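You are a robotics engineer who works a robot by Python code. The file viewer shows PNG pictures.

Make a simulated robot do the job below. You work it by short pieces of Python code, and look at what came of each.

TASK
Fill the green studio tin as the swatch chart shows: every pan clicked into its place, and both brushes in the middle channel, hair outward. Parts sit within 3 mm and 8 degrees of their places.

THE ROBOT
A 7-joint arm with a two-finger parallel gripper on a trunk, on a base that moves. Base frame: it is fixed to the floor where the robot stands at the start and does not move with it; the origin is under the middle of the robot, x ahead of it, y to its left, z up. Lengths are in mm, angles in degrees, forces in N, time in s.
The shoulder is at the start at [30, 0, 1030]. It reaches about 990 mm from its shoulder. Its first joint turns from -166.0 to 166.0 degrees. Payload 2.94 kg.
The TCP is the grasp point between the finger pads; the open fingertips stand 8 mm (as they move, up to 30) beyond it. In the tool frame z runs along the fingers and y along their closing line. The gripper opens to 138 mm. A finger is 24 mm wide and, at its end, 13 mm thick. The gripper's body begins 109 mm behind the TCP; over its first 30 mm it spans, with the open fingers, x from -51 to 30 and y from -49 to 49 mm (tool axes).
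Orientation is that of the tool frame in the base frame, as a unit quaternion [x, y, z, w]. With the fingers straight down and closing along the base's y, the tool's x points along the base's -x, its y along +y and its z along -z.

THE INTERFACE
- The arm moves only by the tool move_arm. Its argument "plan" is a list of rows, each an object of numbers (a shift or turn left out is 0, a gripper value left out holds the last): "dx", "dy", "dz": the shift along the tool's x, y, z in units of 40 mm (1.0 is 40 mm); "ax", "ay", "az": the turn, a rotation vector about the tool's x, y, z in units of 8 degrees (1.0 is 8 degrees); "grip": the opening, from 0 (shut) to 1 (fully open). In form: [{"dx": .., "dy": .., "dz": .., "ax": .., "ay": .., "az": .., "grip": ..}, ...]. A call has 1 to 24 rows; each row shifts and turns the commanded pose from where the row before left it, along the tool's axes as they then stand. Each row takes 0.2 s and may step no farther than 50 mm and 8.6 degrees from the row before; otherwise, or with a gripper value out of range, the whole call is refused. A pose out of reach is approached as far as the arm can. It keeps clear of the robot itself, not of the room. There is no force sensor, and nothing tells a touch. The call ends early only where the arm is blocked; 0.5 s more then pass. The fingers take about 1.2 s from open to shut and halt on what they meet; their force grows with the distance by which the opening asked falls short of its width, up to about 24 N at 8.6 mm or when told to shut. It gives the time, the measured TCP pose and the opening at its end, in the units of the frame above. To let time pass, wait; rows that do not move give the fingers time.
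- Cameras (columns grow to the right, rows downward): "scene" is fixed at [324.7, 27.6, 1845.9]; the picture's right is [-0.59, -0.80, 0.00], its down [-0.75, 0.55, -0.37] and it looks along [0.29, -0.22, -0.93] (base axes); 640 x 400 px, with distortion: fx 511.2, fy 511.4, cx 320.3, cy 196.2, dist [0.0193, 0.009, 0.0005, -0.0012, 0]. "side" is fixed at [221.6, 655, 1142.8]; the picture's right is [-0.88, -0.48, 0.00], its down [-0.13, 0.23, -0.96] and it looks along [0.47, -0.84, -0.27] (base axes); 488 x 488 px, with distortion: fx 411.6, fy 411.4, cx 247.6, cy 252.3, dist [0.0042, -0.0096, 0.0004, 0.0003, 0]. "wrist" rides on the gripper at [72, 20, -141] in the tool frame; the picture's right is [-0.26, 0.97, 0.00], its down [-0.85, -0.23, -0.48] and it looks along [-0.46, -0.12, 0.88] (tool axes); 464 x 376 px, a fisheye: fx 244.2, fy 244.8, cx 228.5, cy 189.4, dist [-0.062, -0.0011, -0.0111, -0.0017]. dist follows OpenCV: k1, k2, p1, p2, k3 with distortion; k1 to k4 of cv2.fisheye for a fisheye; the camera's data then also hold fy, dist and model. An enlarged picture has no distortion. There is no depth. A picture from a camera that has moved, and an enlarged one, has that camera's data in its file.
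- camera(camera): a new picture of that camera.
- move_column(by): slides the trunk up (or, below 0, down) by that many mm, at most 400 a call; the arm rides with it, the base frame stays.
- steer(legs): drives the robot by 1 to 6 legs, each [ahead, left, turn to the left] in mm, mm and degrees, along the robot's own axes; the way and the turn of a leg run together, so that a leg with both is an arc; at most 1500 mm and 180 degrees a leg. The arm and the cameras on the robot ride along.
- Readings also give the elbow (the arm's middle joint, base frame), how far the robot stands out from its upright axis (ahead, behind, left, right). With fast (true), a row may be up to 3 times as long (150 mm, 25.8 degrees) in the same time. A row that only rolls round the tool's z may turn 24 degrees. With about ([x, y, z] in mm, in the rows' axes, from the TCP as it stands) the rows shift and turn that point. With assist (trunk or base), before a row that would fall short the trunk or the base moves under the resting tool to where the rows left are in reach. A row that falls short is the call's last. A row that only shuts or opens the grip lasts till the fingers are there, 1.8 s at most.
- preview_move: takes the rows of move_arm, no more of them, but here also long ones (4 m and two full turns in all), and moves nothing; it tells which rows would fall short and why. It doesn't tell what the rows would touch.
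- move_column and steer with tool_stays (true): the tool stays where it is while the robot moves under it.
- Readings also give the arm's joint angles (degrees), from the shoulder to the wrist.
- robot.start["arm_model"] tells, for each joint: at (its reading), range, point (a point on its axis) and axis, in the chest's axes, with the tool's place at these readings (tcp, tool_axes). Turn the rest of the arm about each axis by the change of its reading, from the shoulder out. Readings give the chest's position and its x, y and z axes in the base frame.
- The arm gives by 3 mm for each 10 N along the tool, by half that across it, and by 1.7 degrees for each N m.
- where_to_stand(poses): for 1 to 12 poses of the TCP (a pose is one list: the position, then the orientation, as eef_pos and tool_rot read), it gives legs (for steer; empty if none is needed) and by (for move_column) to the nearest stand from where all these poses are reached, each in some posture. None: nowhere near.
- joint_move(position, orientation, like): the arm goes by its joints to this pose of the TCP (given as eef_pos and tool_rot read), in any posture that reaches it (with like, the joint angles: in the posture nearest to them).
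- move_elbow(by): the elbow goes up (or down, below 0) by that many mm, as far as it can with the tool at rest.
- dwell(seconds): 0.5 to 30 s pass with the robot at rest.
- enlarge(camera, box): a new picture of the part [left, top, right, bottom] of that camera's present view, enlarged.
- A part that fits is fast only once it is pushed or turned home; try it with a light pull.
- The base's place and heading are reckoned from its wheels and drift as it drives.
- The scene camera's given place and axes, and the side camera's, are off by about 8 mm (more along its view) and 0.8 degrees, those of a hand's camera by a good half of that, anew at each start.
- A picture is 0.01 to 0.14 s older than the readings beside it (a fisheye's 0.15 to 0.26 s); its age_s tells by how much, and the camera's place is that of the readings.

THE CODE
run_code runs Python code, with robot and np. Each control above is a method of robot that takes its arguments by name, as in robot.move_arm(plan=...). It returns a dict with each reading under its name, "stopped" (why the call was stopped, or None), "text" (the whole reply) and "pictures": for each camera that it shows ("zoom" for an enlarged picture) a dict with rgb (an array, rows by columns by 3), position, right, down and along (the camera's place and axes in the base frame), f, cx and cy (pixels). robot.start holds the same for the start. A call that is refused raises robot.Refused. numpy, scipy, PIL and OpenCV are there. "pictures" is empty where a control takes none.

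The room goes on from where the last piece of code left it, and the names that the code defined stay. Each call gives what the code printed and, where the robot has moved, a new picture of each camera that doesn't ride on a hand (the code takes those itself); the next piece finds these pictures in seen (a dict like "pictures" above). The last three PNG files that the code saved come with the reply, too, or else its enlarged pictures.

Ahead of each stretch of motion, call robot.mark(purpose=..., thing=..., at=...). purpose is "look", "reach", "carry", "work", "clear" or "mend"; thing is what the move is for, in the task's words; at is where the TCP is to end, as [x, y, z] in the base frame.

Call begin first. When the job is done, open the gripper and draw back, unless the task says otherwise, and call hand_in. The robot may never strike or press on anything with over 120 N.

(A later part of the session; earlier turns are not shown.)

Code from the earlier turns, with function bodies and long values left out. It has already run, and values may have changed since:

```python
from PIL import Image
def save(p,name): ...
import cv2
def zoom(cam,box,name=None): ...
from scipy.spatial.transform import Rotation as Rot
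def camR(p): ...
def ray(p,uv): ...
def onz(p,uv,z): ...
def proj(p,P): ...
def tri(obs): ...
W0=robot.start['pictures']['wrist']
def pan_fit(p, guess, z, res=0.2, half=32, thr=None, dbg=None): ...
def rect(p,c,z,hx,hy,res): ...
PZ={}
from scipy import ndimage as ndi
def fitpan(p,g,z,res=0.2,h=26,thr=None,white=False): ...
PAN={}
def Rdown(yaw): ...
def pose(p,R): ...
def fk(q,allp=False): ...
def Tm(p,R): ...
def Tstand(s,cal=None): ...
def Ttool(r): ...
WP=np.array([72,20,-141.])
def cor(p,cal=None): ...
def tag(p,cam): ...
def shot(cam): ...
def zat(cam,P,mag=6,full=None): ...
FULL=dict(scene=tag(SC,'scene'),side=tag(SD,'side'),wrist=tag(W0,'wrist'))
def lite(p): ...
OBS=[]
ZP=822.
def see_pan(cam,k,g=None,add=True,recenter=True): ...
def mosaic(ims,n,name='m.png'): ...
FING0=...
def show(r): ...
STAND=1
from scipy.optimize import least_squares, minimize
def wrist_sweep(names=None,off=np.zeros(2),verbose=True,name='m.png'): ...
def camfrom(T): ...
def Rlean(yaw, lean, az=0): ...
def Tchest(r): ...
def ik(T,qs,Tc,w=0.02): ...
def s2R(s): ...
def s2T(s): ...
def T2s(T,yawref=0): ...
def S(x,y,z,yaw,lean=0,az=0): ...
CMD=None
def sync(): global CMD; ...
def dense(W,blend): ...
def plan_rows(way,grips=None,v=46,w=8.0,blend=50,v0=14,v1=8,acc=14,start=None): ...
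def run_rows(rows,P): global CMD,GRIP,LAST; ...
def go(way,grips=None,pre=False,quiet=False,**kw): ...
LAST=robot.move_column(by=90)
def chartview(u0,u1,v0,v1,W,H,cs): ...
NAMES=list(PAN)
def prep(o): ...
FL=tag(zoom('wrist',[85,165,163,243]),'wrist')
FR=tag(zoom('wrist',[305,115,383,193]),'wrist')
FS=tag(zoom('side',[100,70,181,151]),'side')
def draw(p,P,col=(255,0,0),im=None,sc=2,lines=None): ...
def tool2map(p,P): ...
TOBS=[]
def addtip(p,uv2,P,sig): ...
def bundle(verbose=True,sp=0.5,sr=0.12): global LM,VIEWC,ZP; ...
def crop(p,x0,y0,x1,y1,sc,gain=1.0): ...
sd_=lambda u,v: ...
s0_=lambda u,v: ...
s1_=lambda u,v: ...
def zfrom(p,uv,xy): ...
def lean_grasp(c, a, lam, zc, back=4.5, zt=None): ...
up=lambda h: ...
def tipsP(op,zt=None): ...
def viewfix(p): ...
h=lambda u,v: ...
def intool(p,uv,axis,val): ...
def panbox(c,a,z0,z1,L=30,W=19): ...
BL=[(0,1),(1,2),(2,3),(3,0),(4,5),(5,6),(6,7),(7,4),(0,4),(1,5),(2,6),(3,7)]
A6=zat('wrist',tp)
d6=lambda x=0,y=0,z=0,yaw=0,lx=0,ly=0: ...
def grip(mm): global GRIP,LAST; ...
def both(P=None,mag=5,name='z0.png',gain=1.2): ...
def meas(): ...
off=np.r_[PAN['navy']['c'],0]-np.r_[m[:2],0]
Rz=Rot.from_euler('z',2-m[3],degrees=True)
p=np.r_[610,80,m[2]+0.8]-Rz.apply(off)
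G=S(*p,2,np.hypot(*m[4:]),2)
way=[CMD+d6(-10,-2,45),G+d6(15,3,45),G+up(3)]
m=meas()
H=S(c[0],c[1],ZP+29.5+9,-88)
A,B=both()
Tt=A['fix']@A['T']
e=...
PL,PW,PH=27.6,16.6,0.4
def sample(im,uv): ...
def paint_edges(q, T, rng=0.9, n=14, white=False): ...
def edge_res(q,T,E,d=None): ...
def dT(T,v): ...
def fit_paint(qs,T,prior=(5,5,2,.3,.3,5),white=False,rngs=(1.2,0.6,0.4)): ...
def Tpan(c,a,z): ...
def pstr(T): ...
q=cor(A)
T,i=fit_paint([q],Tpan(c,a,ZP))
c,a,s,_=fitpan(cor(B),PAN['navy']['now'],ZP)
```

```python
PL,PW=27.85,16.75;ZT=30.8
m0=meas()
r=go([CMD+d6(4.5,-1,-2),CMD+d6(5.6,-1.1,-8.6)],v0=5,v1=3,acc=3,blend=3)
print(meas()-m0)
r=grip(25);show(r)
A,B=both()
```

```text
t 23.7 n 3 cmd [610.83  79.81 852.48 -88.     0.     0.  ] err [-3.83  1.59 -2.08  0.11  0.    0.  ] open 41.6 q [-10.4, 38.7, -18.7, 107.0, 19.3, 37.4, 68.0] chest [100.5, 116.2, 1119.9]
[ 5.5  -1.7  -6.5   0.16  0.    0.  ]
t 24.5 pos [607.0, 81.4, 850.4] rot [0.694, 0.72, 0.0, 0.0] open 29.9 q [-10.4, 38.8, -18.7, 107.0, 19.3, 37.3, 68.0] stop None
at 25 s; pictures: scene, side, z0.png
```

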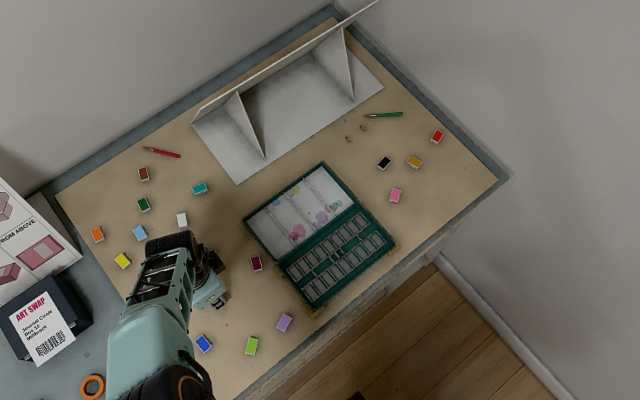

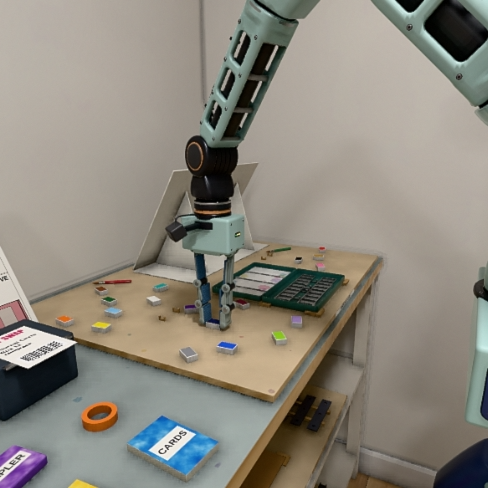

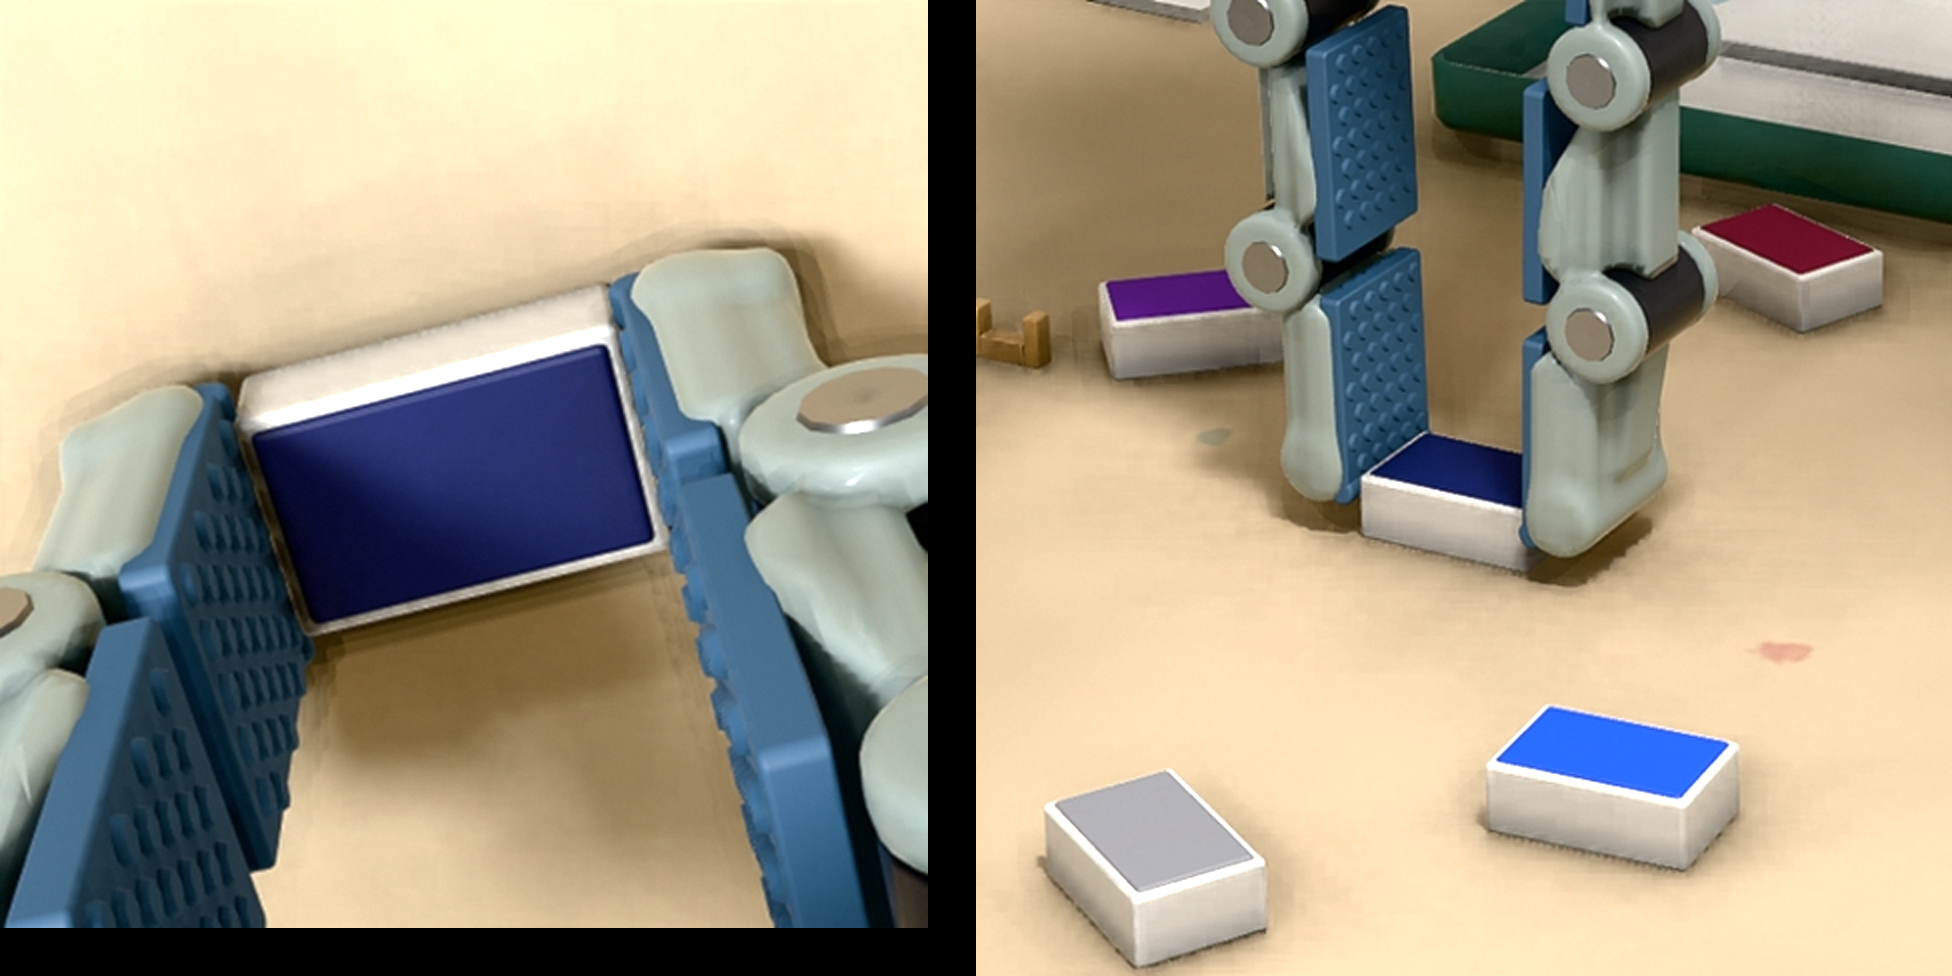

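```python
def toolcam(p):
    # wrist picture with pose in the (calibrated) tool frame
    q=dict(p);q['fix']=np.linalg.inv(p['T']);return cor(q)
def wz(Ptool,mag=6):
    FULLW=FULL['wrist'];uv=proj(toolcam(FULLW),Ptool)[0];hw=232/mag
    u=np.clip(uv[0],hw,464-hw);v=np.clip(uv[1],hw,376-hw)
    return tag(zoom('wrist',[int(round(u-hw)),int(round(v-hw)),int(round(u+hw)),int(round(v+hw))]),'wrist')
def Tyaw(yaw):return Tm([0,0,0],Rdown(yaw))
Tin_long=np.linalg.inv(Tyaw(-90))@np.eye(4);Tin_long[:3,3]=[0,-1.2,ZT-4.4]
HP=wz([0,0,27])
Th,i=fit_paint([toolcam(HP)],Tin_long,prior=(5,5,3,2,2,5),rngs=(2.5,1.2,.6,.4));print('in hand',Th[:3,3],Rot.from_matrix(Tin_long[:3,:3].T@Th[:3,:3]).as_rotvec()*57.3,i['n'],i['med'])
# tin model with the present calibration
F={'far_out_R':[sd_(745,54),s1_(1245,28)],'far_in_R':[sd_(1056,95),s1_(1372,170)],'near_in_R':[sd_(1222,126),s1_(1438,246)],'near_out_R':[sd_(1547,170),s1_(1568,392)],
'post60R_far':[sd_(964,164),s1_(1212,310)],'post60L_near':[sd_(668,577),s0_(394,362)],'stop':[sd_(830,361),s0_(646,119)]}
FP={k:tri(v)[0] for k,v in F.items()};zf=np.mean([FP[k][2] for k in list(F)[:4]])
for k,v in {'far_out_L':s0_(29,293),'far_in_L':s0_(152,446),'near_in_L':s0_(219,529),'near_out_L':s0_(345,689)}.items():FP[k]=onz(v[0],v[1],zf)[0]
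C=np.mean([FP[k] for k in FP if k[:3] in('far','nea')],0)
dv=np.mean([FP[k+'L']-FP[k+'R'] for k in('far_out_','far_in_','near_in_','near_out_')],0);th=np.degrees(np.arctan2(-dv[0],dv[1]))
TT=Tm(C,Rot.from_euler('z',th,degrees=True));print(C,th,np.linalg.norm(dv),FP['stop'])
far=['white','yellow','ochre','orange','red','pink','wine','lav','purple'];near=['navy','blue','sky','teal','green','lime','brown','grey','black']
PITCH=22.1
SLOT={k:np.array([26.1,PITCH*(4-i)]) for i,k in enumerate(far)};SLOT.update({k:np.array([-26.1,PITCH*(4-i)]) for i,k in enumerate(near)})
def Tslot(k,z):return TT@Tm(np.r_[SLOT[k],z],np.eye(3))
# pan bottom 3 mm over the frame: paint top at 13.4
Tg=Tslot('navy',10.4+3.5)@np.linalg.inv(Th)
G=T2s(Tg,CMD[3]);G[4:]=0;print(G)
G[:3]=(Tslot('navy',13.9)[:3,3]-s2R(G).apply(Th[:3,3]))
OFF=np.array([605.63,80.31,822.34])-s2R(CMD).apply(Th[:3,3])-CMD[:3];print('true-cmd',OFF)
G[:3]-=OFF
robot.mark(purpose='carry',thing='navy pan',at=list(map(float,G[:3]+OFF-[0,0,8])))
r=go([CMD+d6(0,0,32),G+d6(0,0,20),G],blend=25,v1=4,acc=10)
A,B=both();save(FULL['wrist'],'w0.png')
```

```text
in hand [ 0.78 -0.31 28.08] [0.08 0.19 0.23] [56] [0.005]
[ 524.83 -167.4   819.02] 2.1283522822165737 200.31757771818275 [ 524.32 -167.27  824.54]
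[495.71 -80.76 861.   -88.1    0.     0.  ]
true-cmd [-4.87 -0.27 -2.07]
t 26.6 n 9 cmd [500.67 -80.53 863.06 -88.1    0.     0.  ] err [-2.37  1.93 -4.26  0.21  0.    0.  ] open 29.9 q [11.2, 31.3, -20.0, 119.8, 19.4, 32.0, 42.8] chest [100.5, 116.3, 1119.9]
at 27 s; pictures: scene, side, z0.png, w0.png
```

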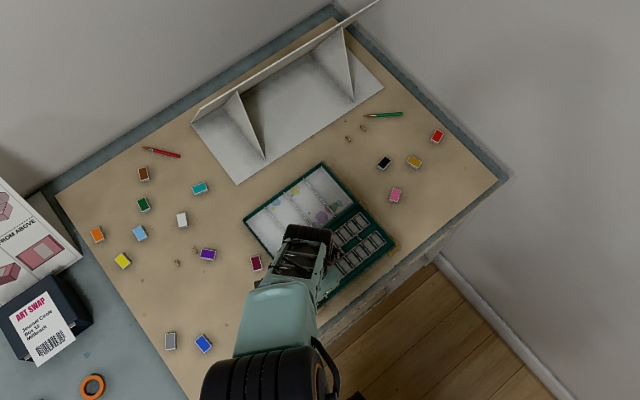

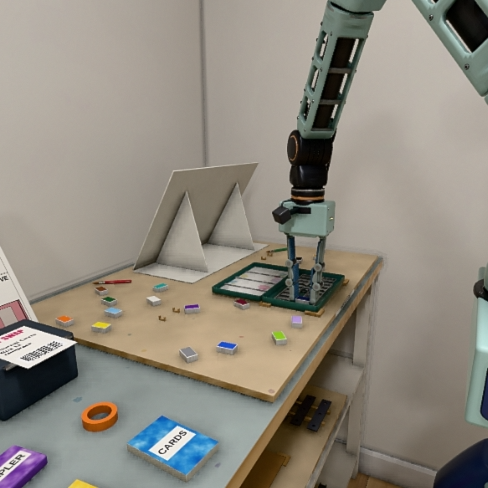

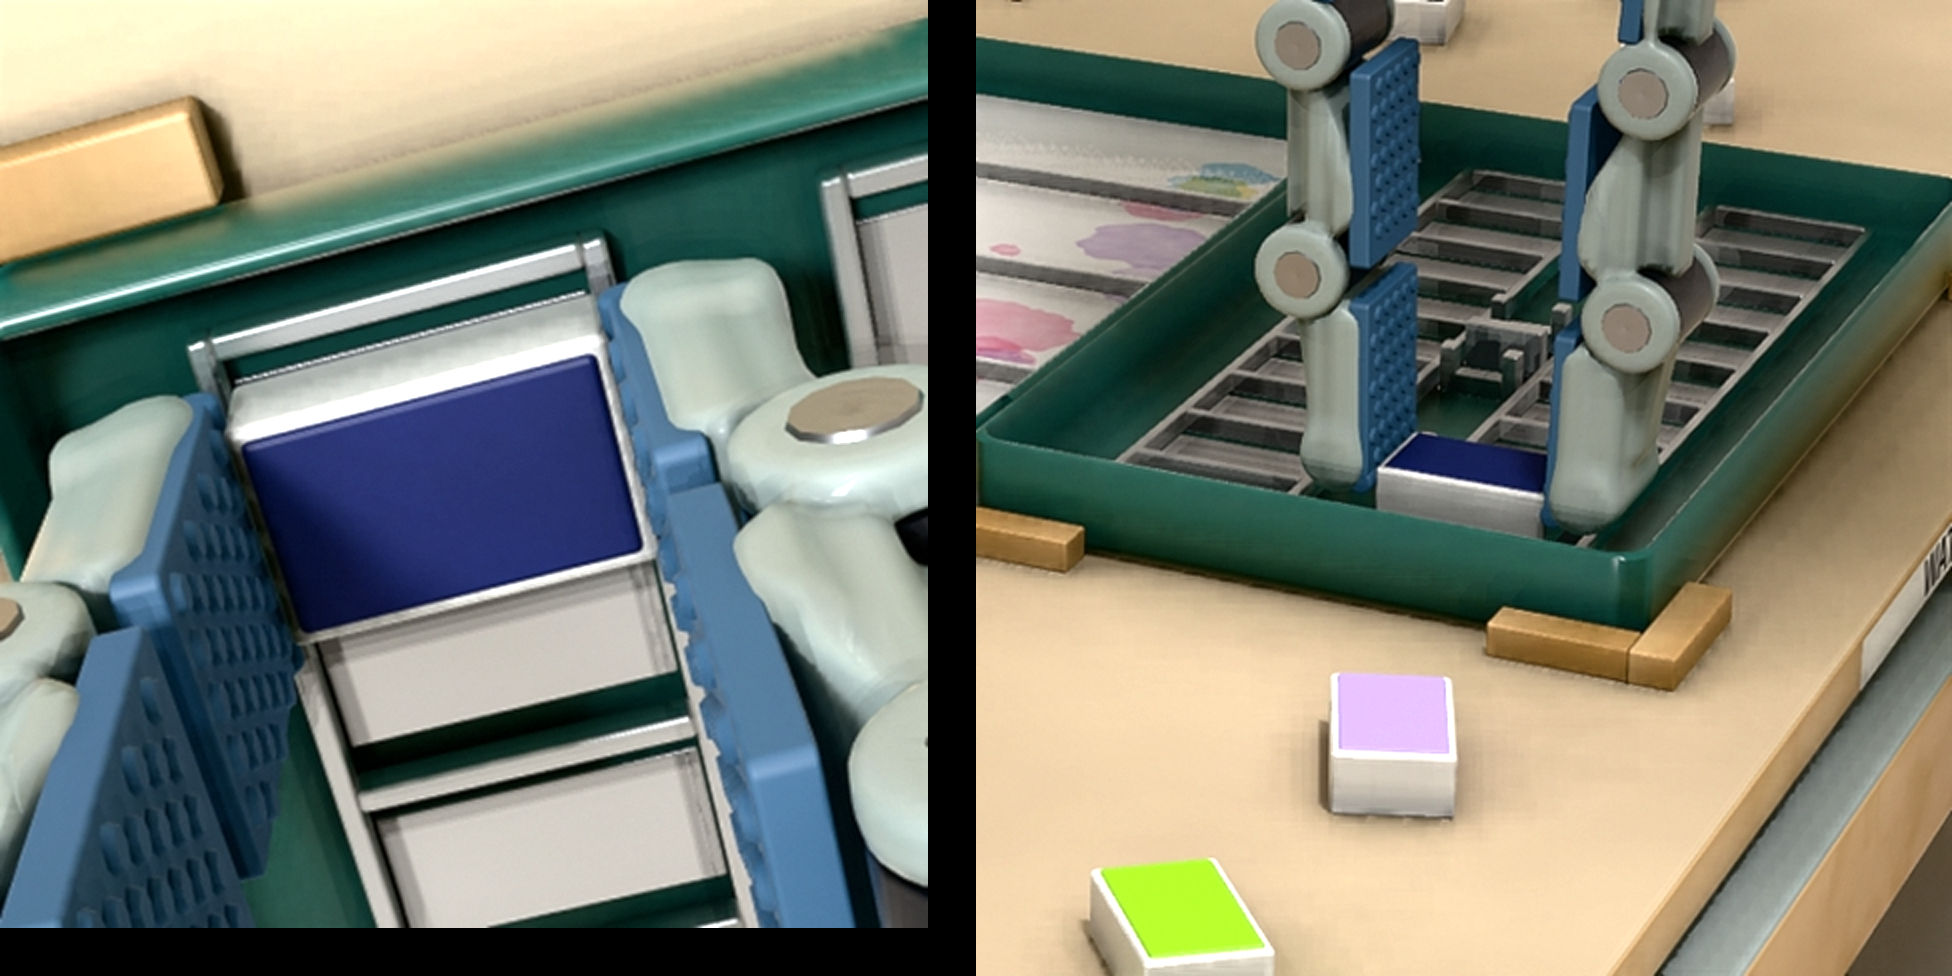

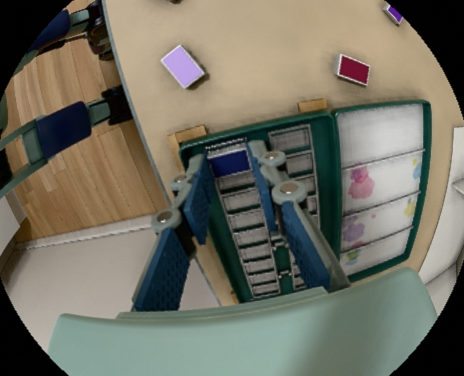

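```python
def rectT(q,T,u0,u1,v0,v1,res,z=0):
    us=np.arange(u1,u0,-res)-res/2;vs=np.arange(v1,v0,-res)-res/2
    U,V=np.meshgrid(us,vs,indexing='ij');P=np.c_[U.ravel(),V.ravel(),np.full(U.size,z)]@T[:3,:3].T+T[:3,3]
    uv=proj(q,P).reshape(*U.shape,2).astype(np.float32);H,W=q['rgb'].shape[:2]
    m=np.clip(np.minimum(np.minimum(uv[...,0],W-1-uv[...,0]),np.minimum(uv[...,1],H-1-uv[...,1])),0,40)
    return cv2.remap(q['rgb'],uv[...,0],uv[...,1],cv2.INTER_CUBIC),m
def stitch(qs,T,*a,**k):
    acc=0;wt=0
    for q in qs:
        im,m=rectT(q,T,*a,**k);acc=acc+im*m[...,None];wt=wt+m
    return (acc/np.maximum(wt,1e-6)[...,None]).astype(np.uint8)
def tinP(u,v,z=0):return (TT@np.r_[u,v,z,1])[:3]
WS=[zat('wrist',tinP(u,v),mag=4.5) for u in(-26,26) for v in(80,25,-50)]
im=stitch([cor(p) for p in WS],TT,-62,62,-112,112,0.125)
Image.fromarray(im).save('m.png');print(im.shape)
```

```text
(992, 1792, 3)
at 27 s; pictures: m.png
```

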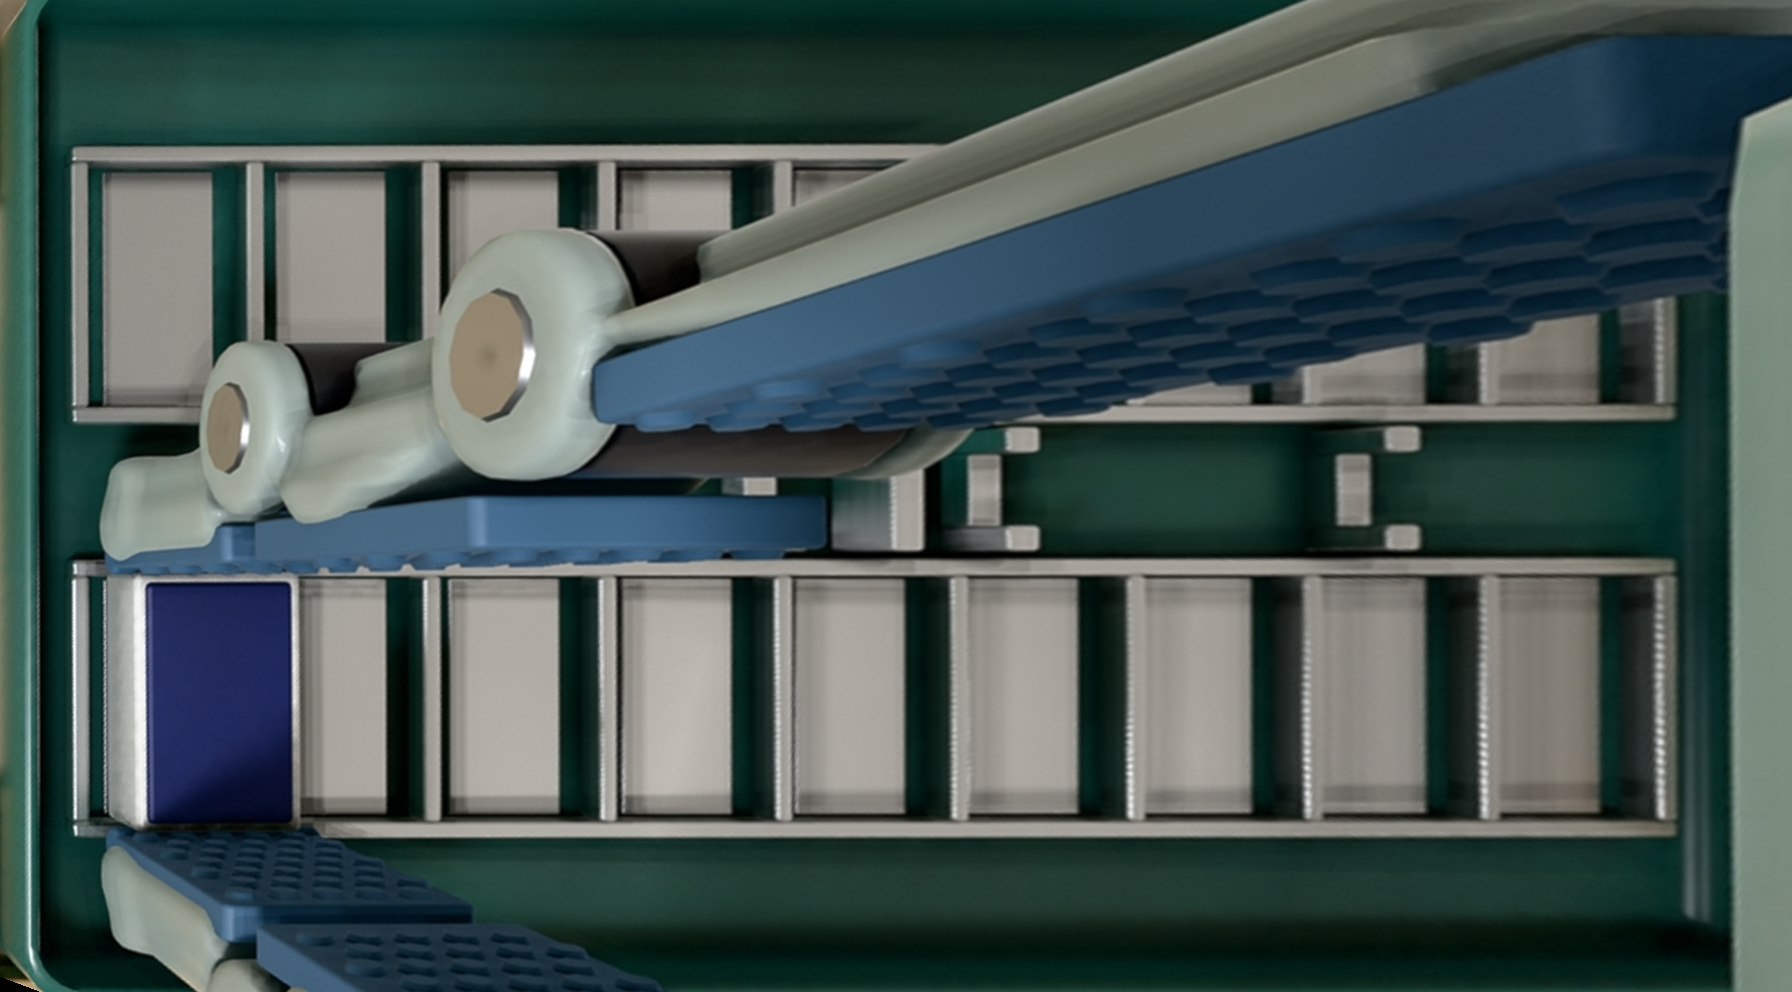

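```python
PITCH=22.0;UC=25.9;HL=15.3;BW=2.0
SLOT={k:np.array([UC,PITCH*(4-i)]) for i,k in enumerate(far)};SLOT.update({k:np.array([-UC,PITCH*(4-i)]) for i,k in enumerate(near)})
def tin_model():
    E=[]
    for s in(1,-1):
        for v in np.arange(-96.25,97,2.75):
            dd=abs((v+11)%22-0);dd=min(dd,22-dd)
            E.append((s*(UC+HL+BW),v,s,0,0));E.append((s*(UC-HL-BW),v,-s,0,1))
            if dd>2.5:E.append((s*(UC+HL),v,-s,0,2));E.append((s*(UC-HL),v,s,0,3))
        for j in range(10):
            for u in np.linspace(-12.5,12.5,8):
                for sv in(1,-1):E.append((s*UC+u,-99+22*j+sv*BW/2,0,sv,4 if sv>0 else 5))
    E=np.array(E,float);return np.c_[E[:,:2],np.zeros(len(E))],np.c_[E[:,2:4],np.zeros(len(E))],E[:,4].astype(int)
MP,MN,MC=tin_model()
def hit(o,P,lo,hi):
    d=P-o
    with np.errstate(divide='ignore',invalid='ignore'):
        t1=(np.array(lo)-o)/d;t2=(np.array(hi)-o)/d
    tn=np.minimum(t1,t2).max(1);tf=np.maximum(t1,t2).min(1)
    return (tn<tf)&(tf>0)&(tn<1)
FILLED={}   # name -> paint top height over the frame top
BRUSHIN=[]
def visible(Tt2tin,ocam_tool,op,Th=None,P=None):
    # Tt2tin: tool pose in the tin frame
    P=MP if P is None else P
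    Ti=np.linalg.inv(Tt2tin);Pt=P@Ti[:3,:3].T+Ti[:3,3];o=ocam_tool;occ=np.zeros(len(P),bool)
    for s in(1,-1):
        for (y0,y1,z0,z1,xw) in((op/2-1.5,op/2+16,0,33,15),(op/2-1.5,op/2+27,-62,5,18),(min(op/2-1.5,14),max(op/2+27,45),-112,-55,18)):
            occ|=hit(o,Pt,[-xw,min(s*y0,s*y1),z0],[xw+1,max(s*y0,s*y1),z1])
    occ|=hit(o,Pt,[-51,-52,-200],[33,52,-106])
    if Th is not None:
        Hi=np.linalg.inv(Th);occ|=hit((Hi@np.r_[o,1])[:3],Pt@Hi[:3,:3].T+Hi[:3,3],[-16,-10.7,-11.4],[16,10.7,1])
    ot=(Tt2tin@np.r_[o,1])[:3]
    for k,zz in FILLED.items():
        u,v=SLOT[k];occ|=hit(ot,P,[u-15.9,v-10.4,0.01],[u+15.9,v+10.4,zz+.8])
    for v in(-60,-14,0,14,60):occ|=hit(ot,P,[-8,v-2.6,0.01],[8,v+2.6,6.2])
    for s in BRUSHIN:occ|=hit(ot,P,[-5,min(0,s*100),0.01],[5,max(0,s*100),9])
    for s in(1,-1):
        occ|=hit(ot,P,[-70,min(s*107,s*112),0.01],[70,max(s*107,s*112),10]);occ|=hit(ot,P,[min(s*58,s*63),-112,0.01],[max(s*58,s*63),112,10])
    return ~occ
def tin_edges(qs,Ttin,vis,rng):
    out=[];s=np.arange(-rng-.3,rng+.3,0.05);idx=np.nonzero(vis)[0];done=np.zeros(len(MP),bool)
    for qi,q in enumerate(qs):
        if 'red' not in q:q['red']=cv2.GaussianBlur(q['rgb'][...,0].astype(np.float32),(0,0),0.8)
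        H,W=q['red'].shape;ii=idx[~done[idx]]
        if not len(ii):break
        tt=np.c_[-MN[ii,1],MN[ii,0],np.zeros(len(ii))];pr=0
        for dt in(-.6,-.3,0,.3,.6):
            P=(MP[ii,None]+dt*tt[:,None]+s[None,:,None]*MN[ii,None]).reshape(-1,3)@Ttin[:3,:3].T+Ttin[:3,3]
            uv=proj(q,P).reshape(len(ii),len(s),2);pr=pr+sample(q['red'],uv)/5
        ok=(uv.min((1,2))>8)&(uv[...,0].max(1)<W-8)&(uv[...,1].max(1)<H-8)
        g=-ndi.gaussian_filter1d(pr,2.0,axis=1,order=1);g[:,:5]=0;g[:,-5:]=0
        for j in np.nonzero(ok)[0]:
            i=int(np.argmax(g[j]));done[ii[j]]=True
            a=pr[j,max(i-8,0)];b=pr[j,min(i+8,len(s)-1)]
            if g[j,i]<1.5 or b>0.55*a or i<=5 or i>=len(s)-6:continue
            lo=max(i-8,0);w=np.clip(g[j,lo:i+9]-0.4*g[j,i],0,None);si=(w*s[lo:i+9]).sum()/w.sum()
            X=(MP[ii[j]]+si*MN[ii[j]])@Ttin[:3,:3].T+Ttin[:3,3];d=X-q['position'];out.append((ii[j],d/np.linalg.norm(d)))
    return np.array([o[0] for o in out]),np.array([o[1] for o in out])
def fit_tin(ps,Ttool0,op,Th=None,rngs=(3.5,1.5,0.7,0.4),verbose=False):
    # returns tool pose in the tin frame; Ttool0: guess of the tool pose in the map
    qs=[toolcam(p) for p in ps];o=qs[0]['position'];X0=np.linalg.inv(TT)@Ttool0
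    piv=Tm([0,0,ZT],np.eye(3));pivi=np.linalg.inv(piv)
    mk=lambda v:dT(X0@piv,v)@pivi
    v=np.zeros(7)
    for rng in rngs:
        X=mk(v);vis=visible(X,o,op,Th)
        if rng>1.6:vis&=(MC<2)|(MC>3)
        ii,D=tin_edges(qs,np.linalg.inv(X),vis,rng)
        def res(v):
            X=mk(v);ot=(X@np.r_[o,1])[:3];d=D@X[:3,:3].T;Q=ot+d*(-ot[2]/d[:,2])[:,None]
            return ((Q-MP[ii])*MN[ii]).sum(1)-v[6]
        f=lambda v:np.r_[res(v)/0.07,v/np.r_[3,3,3,.25,.25,.4,.1]]
        s=least_squares(f,v,loss='cauchy',f_scale=max(1.5,rng*3));v=s.x
    r=res(v)
    if verbose:print('n',len(ii),'med',np.median(abs(r)).round(3),'v',v,'cls',[(int((MC[ii]==c).sum()),float(np.median(r[MC[ii]==c]).round(2))) for c in range(6) if (MC[ii]==c).any()])
    return mk(v),dict(n=len(ii),med=float(np.median(abs(r))),ii=ii,r=r,nv=int((MC[ii]>3).sum()))
def Tguess(): 
    s=CMD.copy();s[:3]+=OFF;return s2T(s)
HP=wz([0,0,27])
Th,i=fit_paint([toolcam(HP)],Th,prior=(5,5,3,2,2,5),rngs=(1.2,.6,.4));print('in hand',Th[:3,3],Rot.from_matrix(Tin_long[:3,:3].T@Th[:3,:3]).as_rotvec()*57.3,i['n'],i['med'])
for g in (Tguess(),Ttool(LAST)):
    X,inf=fit_tin(WS,g,LAST['opening'],Th,verbose=True)
    Pn=X@Th;print('pan in tin',pstr(Pn)-np.r_[SLOT['navy'],0,0,0,0],'bottom',(Pn@[0,0,-10.4,1])[:3]-np.r_[SLOT['navy'],0])
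print('tool in map',T2s(TT@X,CMD[3]),'cmd',CMD,'meas',meas())
q=toolcam(HP);Tm_=np.linalg.inv(X)
im=cv2.resize(A['rgb'],None,fx=3,fy=3,interpolation=cv2.INTER_CUBIC)
def drawq(q,P,im,sc,col=(255,0,0),lines=None):
    uv=(proj(q,P)+.5)*sc-.5
    if lines is None:
        for u in uv:
            if np.abs(u).max()<5000:cv2.circle(im,(int(round(u[0]*16)),int(round(u[1]*16))),24,col,-1,cv2.LINE_AA,4)
    else:
        for a,b in lines: cv2.line(im,tuple(int(round(v*16)) for v in uv[a]),tuple(int(round(v*16)) for v in uv[b]),col,1,cv2.LINE_AA,4)
    return im
tf=lambda T,P:np.array(P,float)@T[:3,:3].T+T[:3,3]
drawq(toolcam(A),tf(Tm_,MP[inf['ii']]),im,3);drawq(toolcam(A),tf(Th,panbox([0,0],0,-10.4,-.4)),im,3,(255,255,0),BL)
Image.fromarray(im).save('z0.png')
```

```text
in hand [ 0.56 -1.25 26.07] [0.08 0.   0.43] [56] [0.005]
n 180 med 0.044 v [ 2.02 -0.93 -2.63 -0.29 -0.3  -0.2  -0.  ] cls [(49, -0.02), (42, -0.03), (2, -0.08), (54, 0.05), (33, 0.08)]
pan in tin [ 0.86 -0.72 13.28  0.4  -0.29 -0.23] bottom [ 0.91 -0.76  2.88]
n 180 med 0.044 v [-0.56 -3.03 -0.43 -0.29 -0.3   0.01 -0.  ] cls [(49, -0.02), (42, -0.03), (2, -0.08), (54, 0.04), (33, 0.08)]
pan in tin [ 0.85 -0.72 13.28  0.4  -0.29 -0.23] bottom [ 0.91 -0.76  2.88]
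tool in map [497.69 -81.49 858.37 -87.9    0.3   -0.29] cmd [500.67 -80.53 863.06 -88.1    0.     0.  ] meas [498.3  -78.6  858.8  -87.89   0.     0.  ]
at 27 s; pictures: z0.png
```

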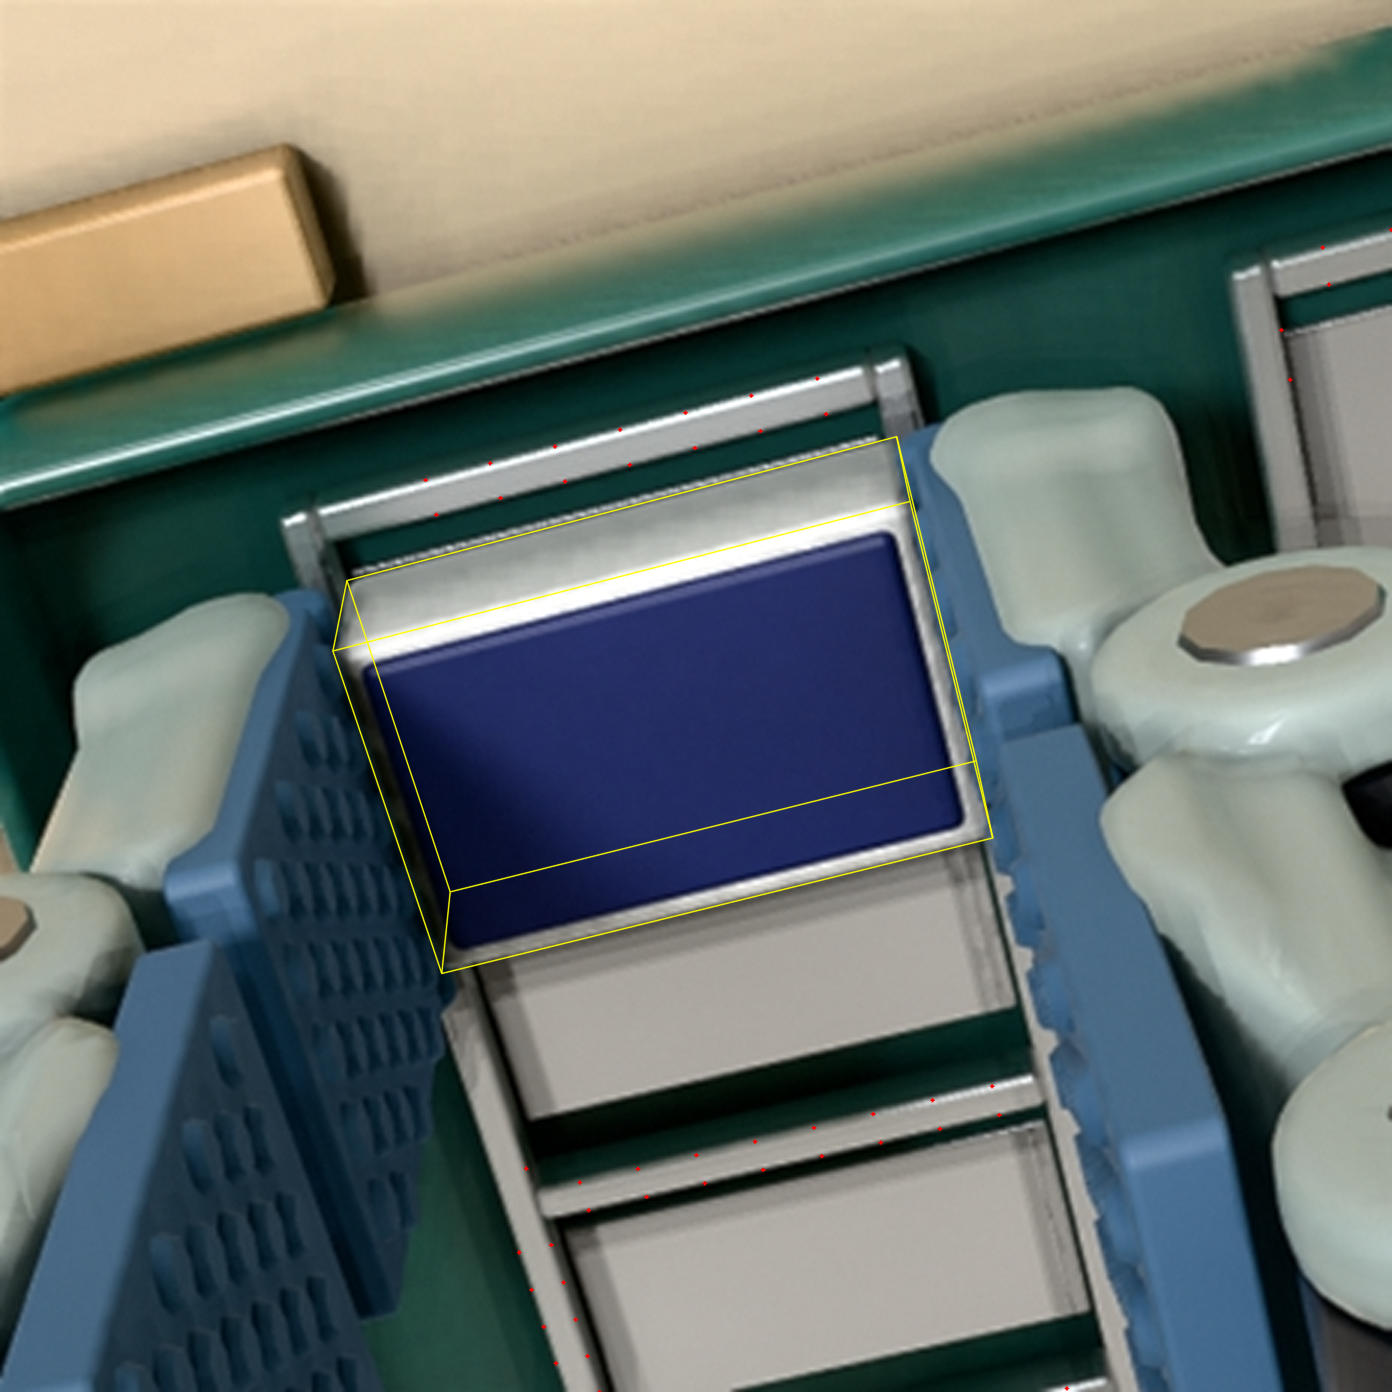

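```python
for nm,p in (('now',FULL['wrist']),('A',A),('HP',HP),('FL',FL),('A6',A6),('wl',FING0['wl'])):
    Ti=np.linalg.inv(p['T']);print(nm,tf(Ti,[p['position']])[0],Ti[:3,:3]@p['along'],p['age_s'])
r=robot.camera(camera='wrist');print(r.keys(),r['text']);print(LAST['text'])
for ob in OBS[::6]:
    if ob['p']['cam']=='wrist':print(ob['view'],tf(np.linalg.inv(ob['p']['T']),[ob['p']['position']])[0])
```

```text
now [  71.98   18.16 -141.8 ] [-0.46 -0.12  0.88] 0.191
A [  71.98   18.16 -141.8 ] [-0.46 -0.12  0.88] 0.191
HP [  71.98   18.16 -141.8 ] [-0.46 -0.12  0.88] 0.191
FL [  70.66   19.48 -141.41] [-0.46 -0.12  0.88] 0.201
A6 [  74.52   19.99 -141.62] [-0.46 -0.12  0.88] 0.207
wl [  72.12   18.7  -141.44] [-0.46 -0.12  0.88] 0.21
dict_keys(['stopped', 'text', 'taken', 'pictures']) taken
clock: 26.6
eef_pos: [498.3, -78.6, 858.8]
tool_rot: [0.694, 0.72, 0.0, 0.0]
opening: 29.9
joint angles: [11.2, 31.3, -20.0, 119.8, 19.4, 32.0, 42.8]
elbow: [337.4, 63.9, 1407.6]
joints allow a turn about the tool's z of: [170.0, -290.0]
trunk travel left (down, up): [-340.0, 114.0]
robot x, y, heading: [103.8, 114.4, 0.4]
stands out: [450.0, 283.0, 283.0, 283.0]
chest position: [100.5, 116.3, 1119.9]
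chest axes: [[1.0, 0.0009, -0.0001], [-0.0009, 1.0, 0.0], [0.0001, 0.0, 1.0]]
(0, np.float64(380.2), np.float64(138.6), np.float64(1097.6)) [  72.12   18.7  -141.44]
(0, np.float64(380.2), np.float64(138.6), np.float64(1097.6)) [  72.12   18.7  -141.44]
(1, np.float64(481.7), np.float64(255.3), np.float64(1097.7)) [  73.58   18.95 -140.95]
(1, np.float64(481.7), np.float64(255.3), np.float64(1097.7)) [  73.58   18.95 -140.95]
(1, np.float64(482.0), np.float64(256.4), np.float64(1187.2)) [  73.88   19.05 -140.45]
(1, np.float64(482.0), np.float64(256.4), np.float64(1187.2)) [  73.88   19.05 -140.45]
(1, np.float64(895.0), np.float64(-54.7), np.float64(1205.1)) [  70.66   19.48 -141.41]
(1, np.float64(895.0), np.float64(-54.7), np.float64(1205.1)) [  70.66   19.48 -141.41]
(1, np.float64(961.4), np.float64(146.0), np.float64(869.3)) [  74.52   19.99 -141.62]
(1, np.float64(601.5), np.float64(83.1), np.float64(856.9)) [  72.31   18.66 -141.7 ]
at 27 s; pictures: none, as the robot has not moved
```

```python
RN=Rdown(0).as_matrix().T@camR(W0);U_,_,Vt_=np.linalg.svd(RN);RN=U_@Vt_
def T_from_pic(p):
    R=camR(p);U,_,Vt=np.linalg.svd(R);R=U@Vt@RN.T
    return Tm(np.array(p['position'])-R@WP,R)
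TW=T_from_pic(FULL['wrist'])
def shot(cam):
    global TW
    p=robot.camera(camera=cam)['pictures'][cam]
    if cam=='wrist':TW=T_from_pic(p)
    return tag(p,cam)
def tag(p,cam):
    p=dict(p);p['cam']=cam;p['stand']=STAND;p['T']=TW.copy();return p
def refix(p):
    T=p['T'].copy();T[:3,3]=np.array(p['position'])-T[:3,:3]@WP;p['T']=T;p.pop('fix',None)
for ob in OBS:
    if ob['p']['cam']=='wrist':refix(ob['p']);ob.pop('d',None)
for p in (FL,FR,A6,FING0['wl'],FING0['wr']):refix(p)
FS['T']=FL['T'];FING0['side']['T']=FING0['wl']['T']
TOBS.clear()
addtip(FL,(632,259),(12,-69.5,8),.3);addtip(FL,(766,510),(-12,-69.5,8),.3)
addtip(FR,(216,358),(12,69.5,8),.3);addtip(FR,(232,638),(-12,69.5,8),.3)
addtip(FING0['side'],(607,722),(-12,-69.5,8),.3);addtip(FING0['side'],(806,731),(12,-69.5,8),.3);addtip(FING0['side'],(426,862),(12,69.5,8),.4)
addtip(FS,(367,307),(12,69.5,8),.4)
FULL['wrist']=shot('wrist')
wrist_sweep(['lav','wine','purple'],off=np.array([0,2]))
obs,e=bundle()
print('tips at 32 mm',intool(A6,[((245+.5)/3-.5,(503+.5)/3-.5),((997+.5)/3-.5,(310+.5)/3-.5)],0,12),intool(A6,[((407+.5)/3-.5,(990+.5)/3-.5)],0,-12))
```

```text
lav [0.9  2.03] 0.6 [26.91 16.32]
wine [-0.06  2.55] 0.1 [26.6  16.16]
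purple [-1.31  2.1 ] -0.2 [27.07 15.96]
cams
 [[-5.29 -0.09  1.47 -0.2  -0.4  -0.34]
 [-5.68  5.52  4.23 -0.07 -0.11  0.11]
 [-2.92 -3.24  1.04  0.   -0.66 -0.17]] 
sd
 [[1.66 1.78 1.29 0.09 0.1  0.06]
 [0.76 0.77 0.46 0.02 0.02 0.06]
 [0.22 0.26 0.28 0.06 0.06 0.06]] 
stands [-1.8  -1.29  0.12  0.    0.    0.    0.   -0.   -0.    0.   -0.   -0.  ] ZP 823.66 +- 0.44 xy sd [0.5  0.41]
rms 0 0.09; rms 1 0.09; rms 2 0.12; tool [0.38 0.49 0.16 0.2  0.13 0.34 0.43 0.53]
[   0.   380.1  137.3 1098. ] [-0.03 -0.02 -1.21 -0.01 -0.    0.01] 12
[   1.   480.1  254.2 1097.6] [ 0.66  1.36 -0.34 -0.1   0.05 -0.1 ] 13
[   1.   480.1  255.4 1186.6] [ 0.21 -0.34 -0.01  0.02 -0.12 -0.04] 13
[  1.  496.5 -78.8 859.6] [-0.37 -0.93  0.81  0.06 -0.09 -0.09] 3
[  1.  600.2  83.4 857.6] [ 0.55 -0.75  0.23 -0.07 -0.26  0.09] 8
[   1.   893.6  -55.2 1204.9] [-1.3   0.32  1.03  0.13  0.43  0.11] 15
[  1.  959.  145.4 868.6] [-0.    0.55 -0.59 -0.01  0.04  0.04] 4
tips at 32 mm [[ 12.   -15.72  26.91]
 [ 12.    16.47  26.93]] [[-12.   -15.84  27.5 ]]
at 27 s; pictures: m.png
```

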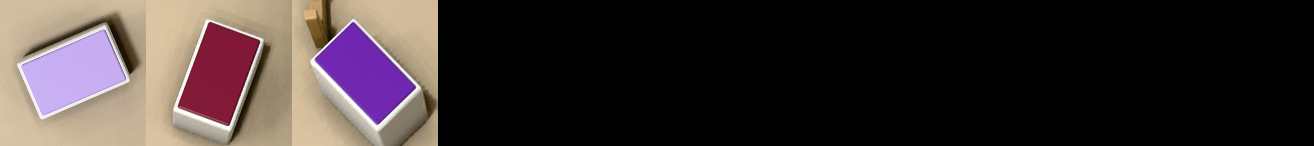

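```python
F={'far_out_R':[sd_(745,54),s1_(1245,28)],'far_in_R':[sd_(1056,95),s1_(1372,170)],'near_in_R':[sd_(1222,126),s1_(1438,246)],'near_out_R':[sd_(1547,170),s1_(1568,392)],
'post60R_far':[sd_(964,164),s1_(1212,310)],'post60L_near':[sd_(668,577),s0_(394,362)],'stop':[sd_(830,361),s0_(646,119)]}
FP={k:tri(v)[0] for k,v in F.items()};zf=np.mean([FP[k][2] for k in list(F)[:4]])
for k,v in {'far_out_L':s0_(29,293),'far_in_L':s0_(152,446),'near_in_L':s0_(219,529),'near_out_L':s0_(345,689)}.items():FP[k]=onz(v[0],v[1],zf)[0]
C=np.mean([FP[k] for k in FP if k[:3] in('far','nea')],0)
dv=np.mean([FP[k+'L']-FP[k+'R'] for k in('far_out_','far_in_','near_in_','near_out_')],0);th=np.degrees(np.arctan2(-dv[0],dv[1]))
TT=Tm(C,Rot.from_euler('z',th,degrees=True));print(C,th,np.linalg.norm(dv),FP['stop'])
ZB=ZP-10.4;ZT=27.8
for k in NAMES:
    q=cor(dict(PZ[k],cam='scene'));c,a,s,c0=fitpan(q,PAN[k]['c'],ZP,white=(k=='white'));PAN[k]['a']=a
def inhand_err(Th,Tn):return np.degrees(Rot.from_matrix(Tn[:3,:3].T@Th[:3,:3]).as_rotvec())
def look_tin(k,Th,guess=None,verbose=True,white=None,fitpan_=True):
    global HP,WS,OFF,XT
    FULL['wrist']=shot('wrist')
    g=Tguess() if guess is None else guess
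    gi=np.linalg.inv(g)
    if Th is not None and fitpan_:
        HP=wz(Th[:3,3])
        Th,i=fit_paint([toolcam(HP)],Th,prior=(5,5,3,1.5,1.5,5),rngs=(1.5,.8,.4),white=(k=='white'))
    else: i=None
    WS=[];fc=toolcam(FULL['wrist'])
    v0=SLOT[k][1] if k in SLOT else k
    for v in sorted((75,25,-25,-75),key=lambda v:abs(v-v0)):
        for u in(-28,28):
            P=tf(gi,[tinP(u,v)])[0];uv=proj(fc,P)[0]
            if -20<uv[0]<484 and -20<uv[1]<320:WS.append(wz(P,4.5))
    X,inf=fit_tin(WS,g,LAST['opening'],Th,verbose=verbose);XT=X
    st=T2s(TT@X,CMD[3]);OFF=st[:3]-CMD[:3]
    if Th is None:return X,None,None
    Pn=X@Th;b=(Pn@[0,0,-10.4,1])[:3]-np.r_[SLOT[k],0];an=pstr(Pn)[3:];an[0]=(an[0]+90)%180-90
    print(k,'hand',Th[:3,3],(i['n'],i['med']) if i else '','| bottom',b,'ang',an,'| tin n',inf['n'],inf['nv'],round(inf['med'],3),'| off',st-CMD)
    return X,Th,np.r_[b,an]
X,Th,err=look_tin('navy',Th)
print(intool(HP,[[0,0]],0,12))
print('pic pose',T2s(TW,CMD[3])-CMD)
```

```text
[ 524.78 -166.66  820.28] 2.049614833724159 199.96474281430844 [ 524.26 -166.54  825.79]
n 170 med 0.026 v [ 0.87  0.45 -1.36  0.14 -0.11 -0.27 -0.02] cls [(50, -0.01), (1, 0.04), (43, -0.02), (1, -0.05), (51, 0.02), (24, 0.06)]
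navy hand [ 4.03  0.28 15.71] ([56], [0.009]) | bottom [ 1.02  4.73 13.33] ang [0.04 0.88 7.59] | tin n 170 75 0.026 | off [-3.94  0.27 -3.42  0.27 -0.14 -0.11]
[[ 12.   -46.83 151.65]]
pic pose [-4.12  1.77 -3.44  0.3  -0.01 -0.02]
at 27 s; pictures: 324_zoom.png, 325_zoom.png, 326_zoom.png
```

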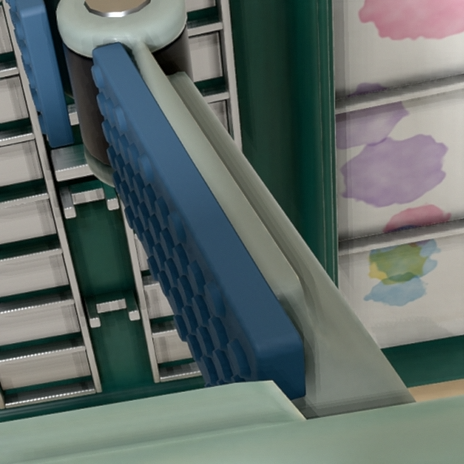

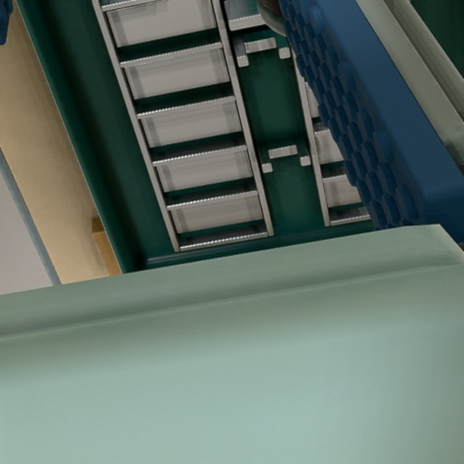

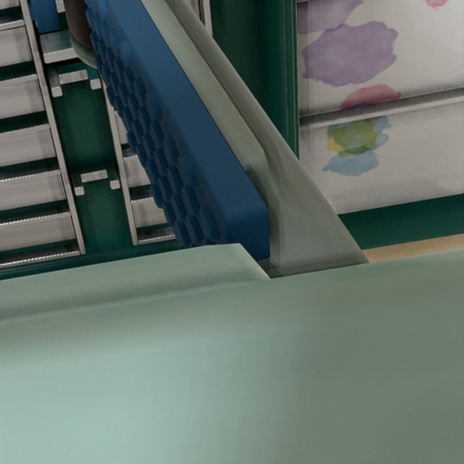

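```python
def seed(q,T,white=False):
    # colour segmentation in the plane of T; returns T shifted and turned in that plane
    q2=dict(q);Ti=np.linalg.inv(T);q2['position']=tf(Ti,[q['position']])[0]
    for kk in('right','down','along'):q2[kk]=Ti[:3,:3]@q[kk]
    im=cv2.GaussianBlur(rect(q2,(0,0),0,24,24,0.2).astype(np.float32),(0,0),1.0);n=im.shape[0]
    c0=np.median(im[n//2-15:n//2+15,n//2-15:n//2+15].reshape(-1,3),0)
    # flood fill bounded by strong edges
    g=np.sqrt(sum(cv2.Sobel(im[...,j],cv2.CV_32F,a,b)**2 for j in range(3) for a,b in((1,0),(0,1))))/8
    m=(g<(2.0 if white else 5.0))&(np.linalg.norm(im-c0,axis=2)<90);m=ndi.binary_opening(m,iterations=4)
    lab,_=ndi.label(m);cs=lab[n//2-10:n//2+10,n//2-10:n//2+10];cs=cs[cs>0]
    m=ndi.binary_fill_holes(lab==np.bincount(cs).argmax());ii,jj=np.nonzero(m)
    P=np.c_[24-(ii+.5)*.2,24-(jj+.5)*.2].astype(np.float32)
    (cx,cy),(w,hh),a=cv2.minAreaRect(P)
    if w<hh:w,hh,a=hh,w,a+90
    a=(a+90)%180-90
    return T@Tm([cx,cy,0],Rot.from_euler('z',a,degrees=True)),(w,hh)
def fit_held(Th,k,prior=(5,5,2,.5,.5,5)):
    global HP
    HP=wz(Th[:3,3]);q=toolcam(HP);T,sz=seed(q,Th,k=='white')
    T,i=fit_paint([q],T,prior=prior,rngs=(.7,.45,.35),white=(k=='white'));i['sz']=sz
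    return T,i
def look_tin(k,Th,guess=None,verbose=False,fitpan_=True):
    global WS,OFF,XT
    FULL['wrist']=shot('wrist')
    g=TW@np.eye(4) if guess is None else guess
    g=Tstand(STAND)@g
    gi=np.linalg.inv(g)
    if Th is not None and fitpan_:Th,i=fit_held(Th,k)
    else: i=None
    WS=[];fc=toolcam(FULL['wrist'])
    v0=SLOT[k][1] if k in SLOT else k
    for v in sorted((75,25,-25,-75),key=lambda v:abs(v-v0)):
        for u in(-28,28):
            P=tf(gi,[tinP(u,v)])[0];uv=proj(fc,P)[0]
            if -20<uv[0]<484 and -20<uv[1]<320:WS.append(wz(P,4.5))
    X,inf=fit_tin(WS,g,LAST['opening'],Th,verbose=verbose);XT=X
    st=T2s(TT@X,CMD[3]);OFF=st[:3]-CMD[:3]
    if Th is None:return X,None,None
    Pn=X@Th;b=(Pn@[0,0,-10.4,1])[:3]-np.r_[SLOT[k],0];an=pstr(Pn)[3:];an[0]=(an[0]+90)%180-90
    print(k,'hand',Th[:3,3],(i['n'],i['med']) if i else '','| bottom',b,'ang',an,'| tin n',inf['n'],inf['nv'],round(inf['med'],3),'| off',st-CMD)
    return X,Th,np.r_[b,an]
Th=Tin_long.copy();Th[:3,3]=[0,0,24.5]
X,Th,err=look_tin('navy',Th)
for k in('lav','wine'):
    p=zat('wrist',[*PAN[k]['c'],ZP]);p['fix']=TT@X@np.linalg.inv(p['T']);q=cor(p)
    T,sz=seed(q,Tpan(PAN[k]['c'],PAN[k]['a'],ZP));T,i=fit_paint([q],T,prior=(5,5,.01,.01,.01,5),rngs=(.7,.45,.35))
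    print(k,pstr(T)-np.r_[PAN[k]['c'],ZP,PAN[k]['a'],0,0],i['n'],[i['rs'][0][j*14:j*14+14].mean().round(3) for j in range(4)])
def overlay(k,X,Th,mag=5,name='z0.png',sc=2):
    p=wz(Th[:3,3] if Th is not None else [0,0,ZT],mag);im=cv2.resize(p['rgb'],None,fx=sc,fy=sc,interpolation=cv2.INTER_CUBIC);q=toolcam(p);Xi=np.linalg.inv(X)
    if k in SLOT:drawq(q,tf(Xi,panbox(SLOT[k],0,0,0,2*HL,20)),im,sc,(255,0,0),BL[:4])
    if Th is not None:drawq(q,tf(Th,panbox([0,0],0,-10.4,-.4)),im,sc,(255,255,0),BL)
    B=zat('side',tf(TT@X,[[0,0,ZT]])[0]);im2=cv2.resize(B['rgb'],None,fx=sc,fy=sc,interpolation=cv2.INTER_CUBIC)
    if Th is not None:drawq(cor(B),tf(TT@X@Th,panbox([0,0],0,-10.4,-.4)),im2,sc,(255,255,0),BL[:4])
    mosaic([im,im2],2,name)
overlay('navy',X,Th)
```

```text
navy hand [-0.05  0.16 25.62] ([56], [0.005]) | bottom [ 1.07 -0.75  3.38] ang [ 0.29  0.28 -0.05] | tin n 177 83 0.03 | off [-3.82  0.26 -3.38  0.23 -0.26 -0.08]
lav [ 0.91 -0.83 -0.    0.34 -0.    0.  ] [56] [np.float64(-0.121), np.float64(-0.116), np.float64(-0.017), np.float64(-0.017)]
wine [-0.3  -0.46 -0.    0.17  0.   -0.  ] [56] [np.float64(-0.354), np.float64(-0.041), np.float64(-0.113), np.float64(-0.108)]
at 27 s; pictures: z0.png
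```

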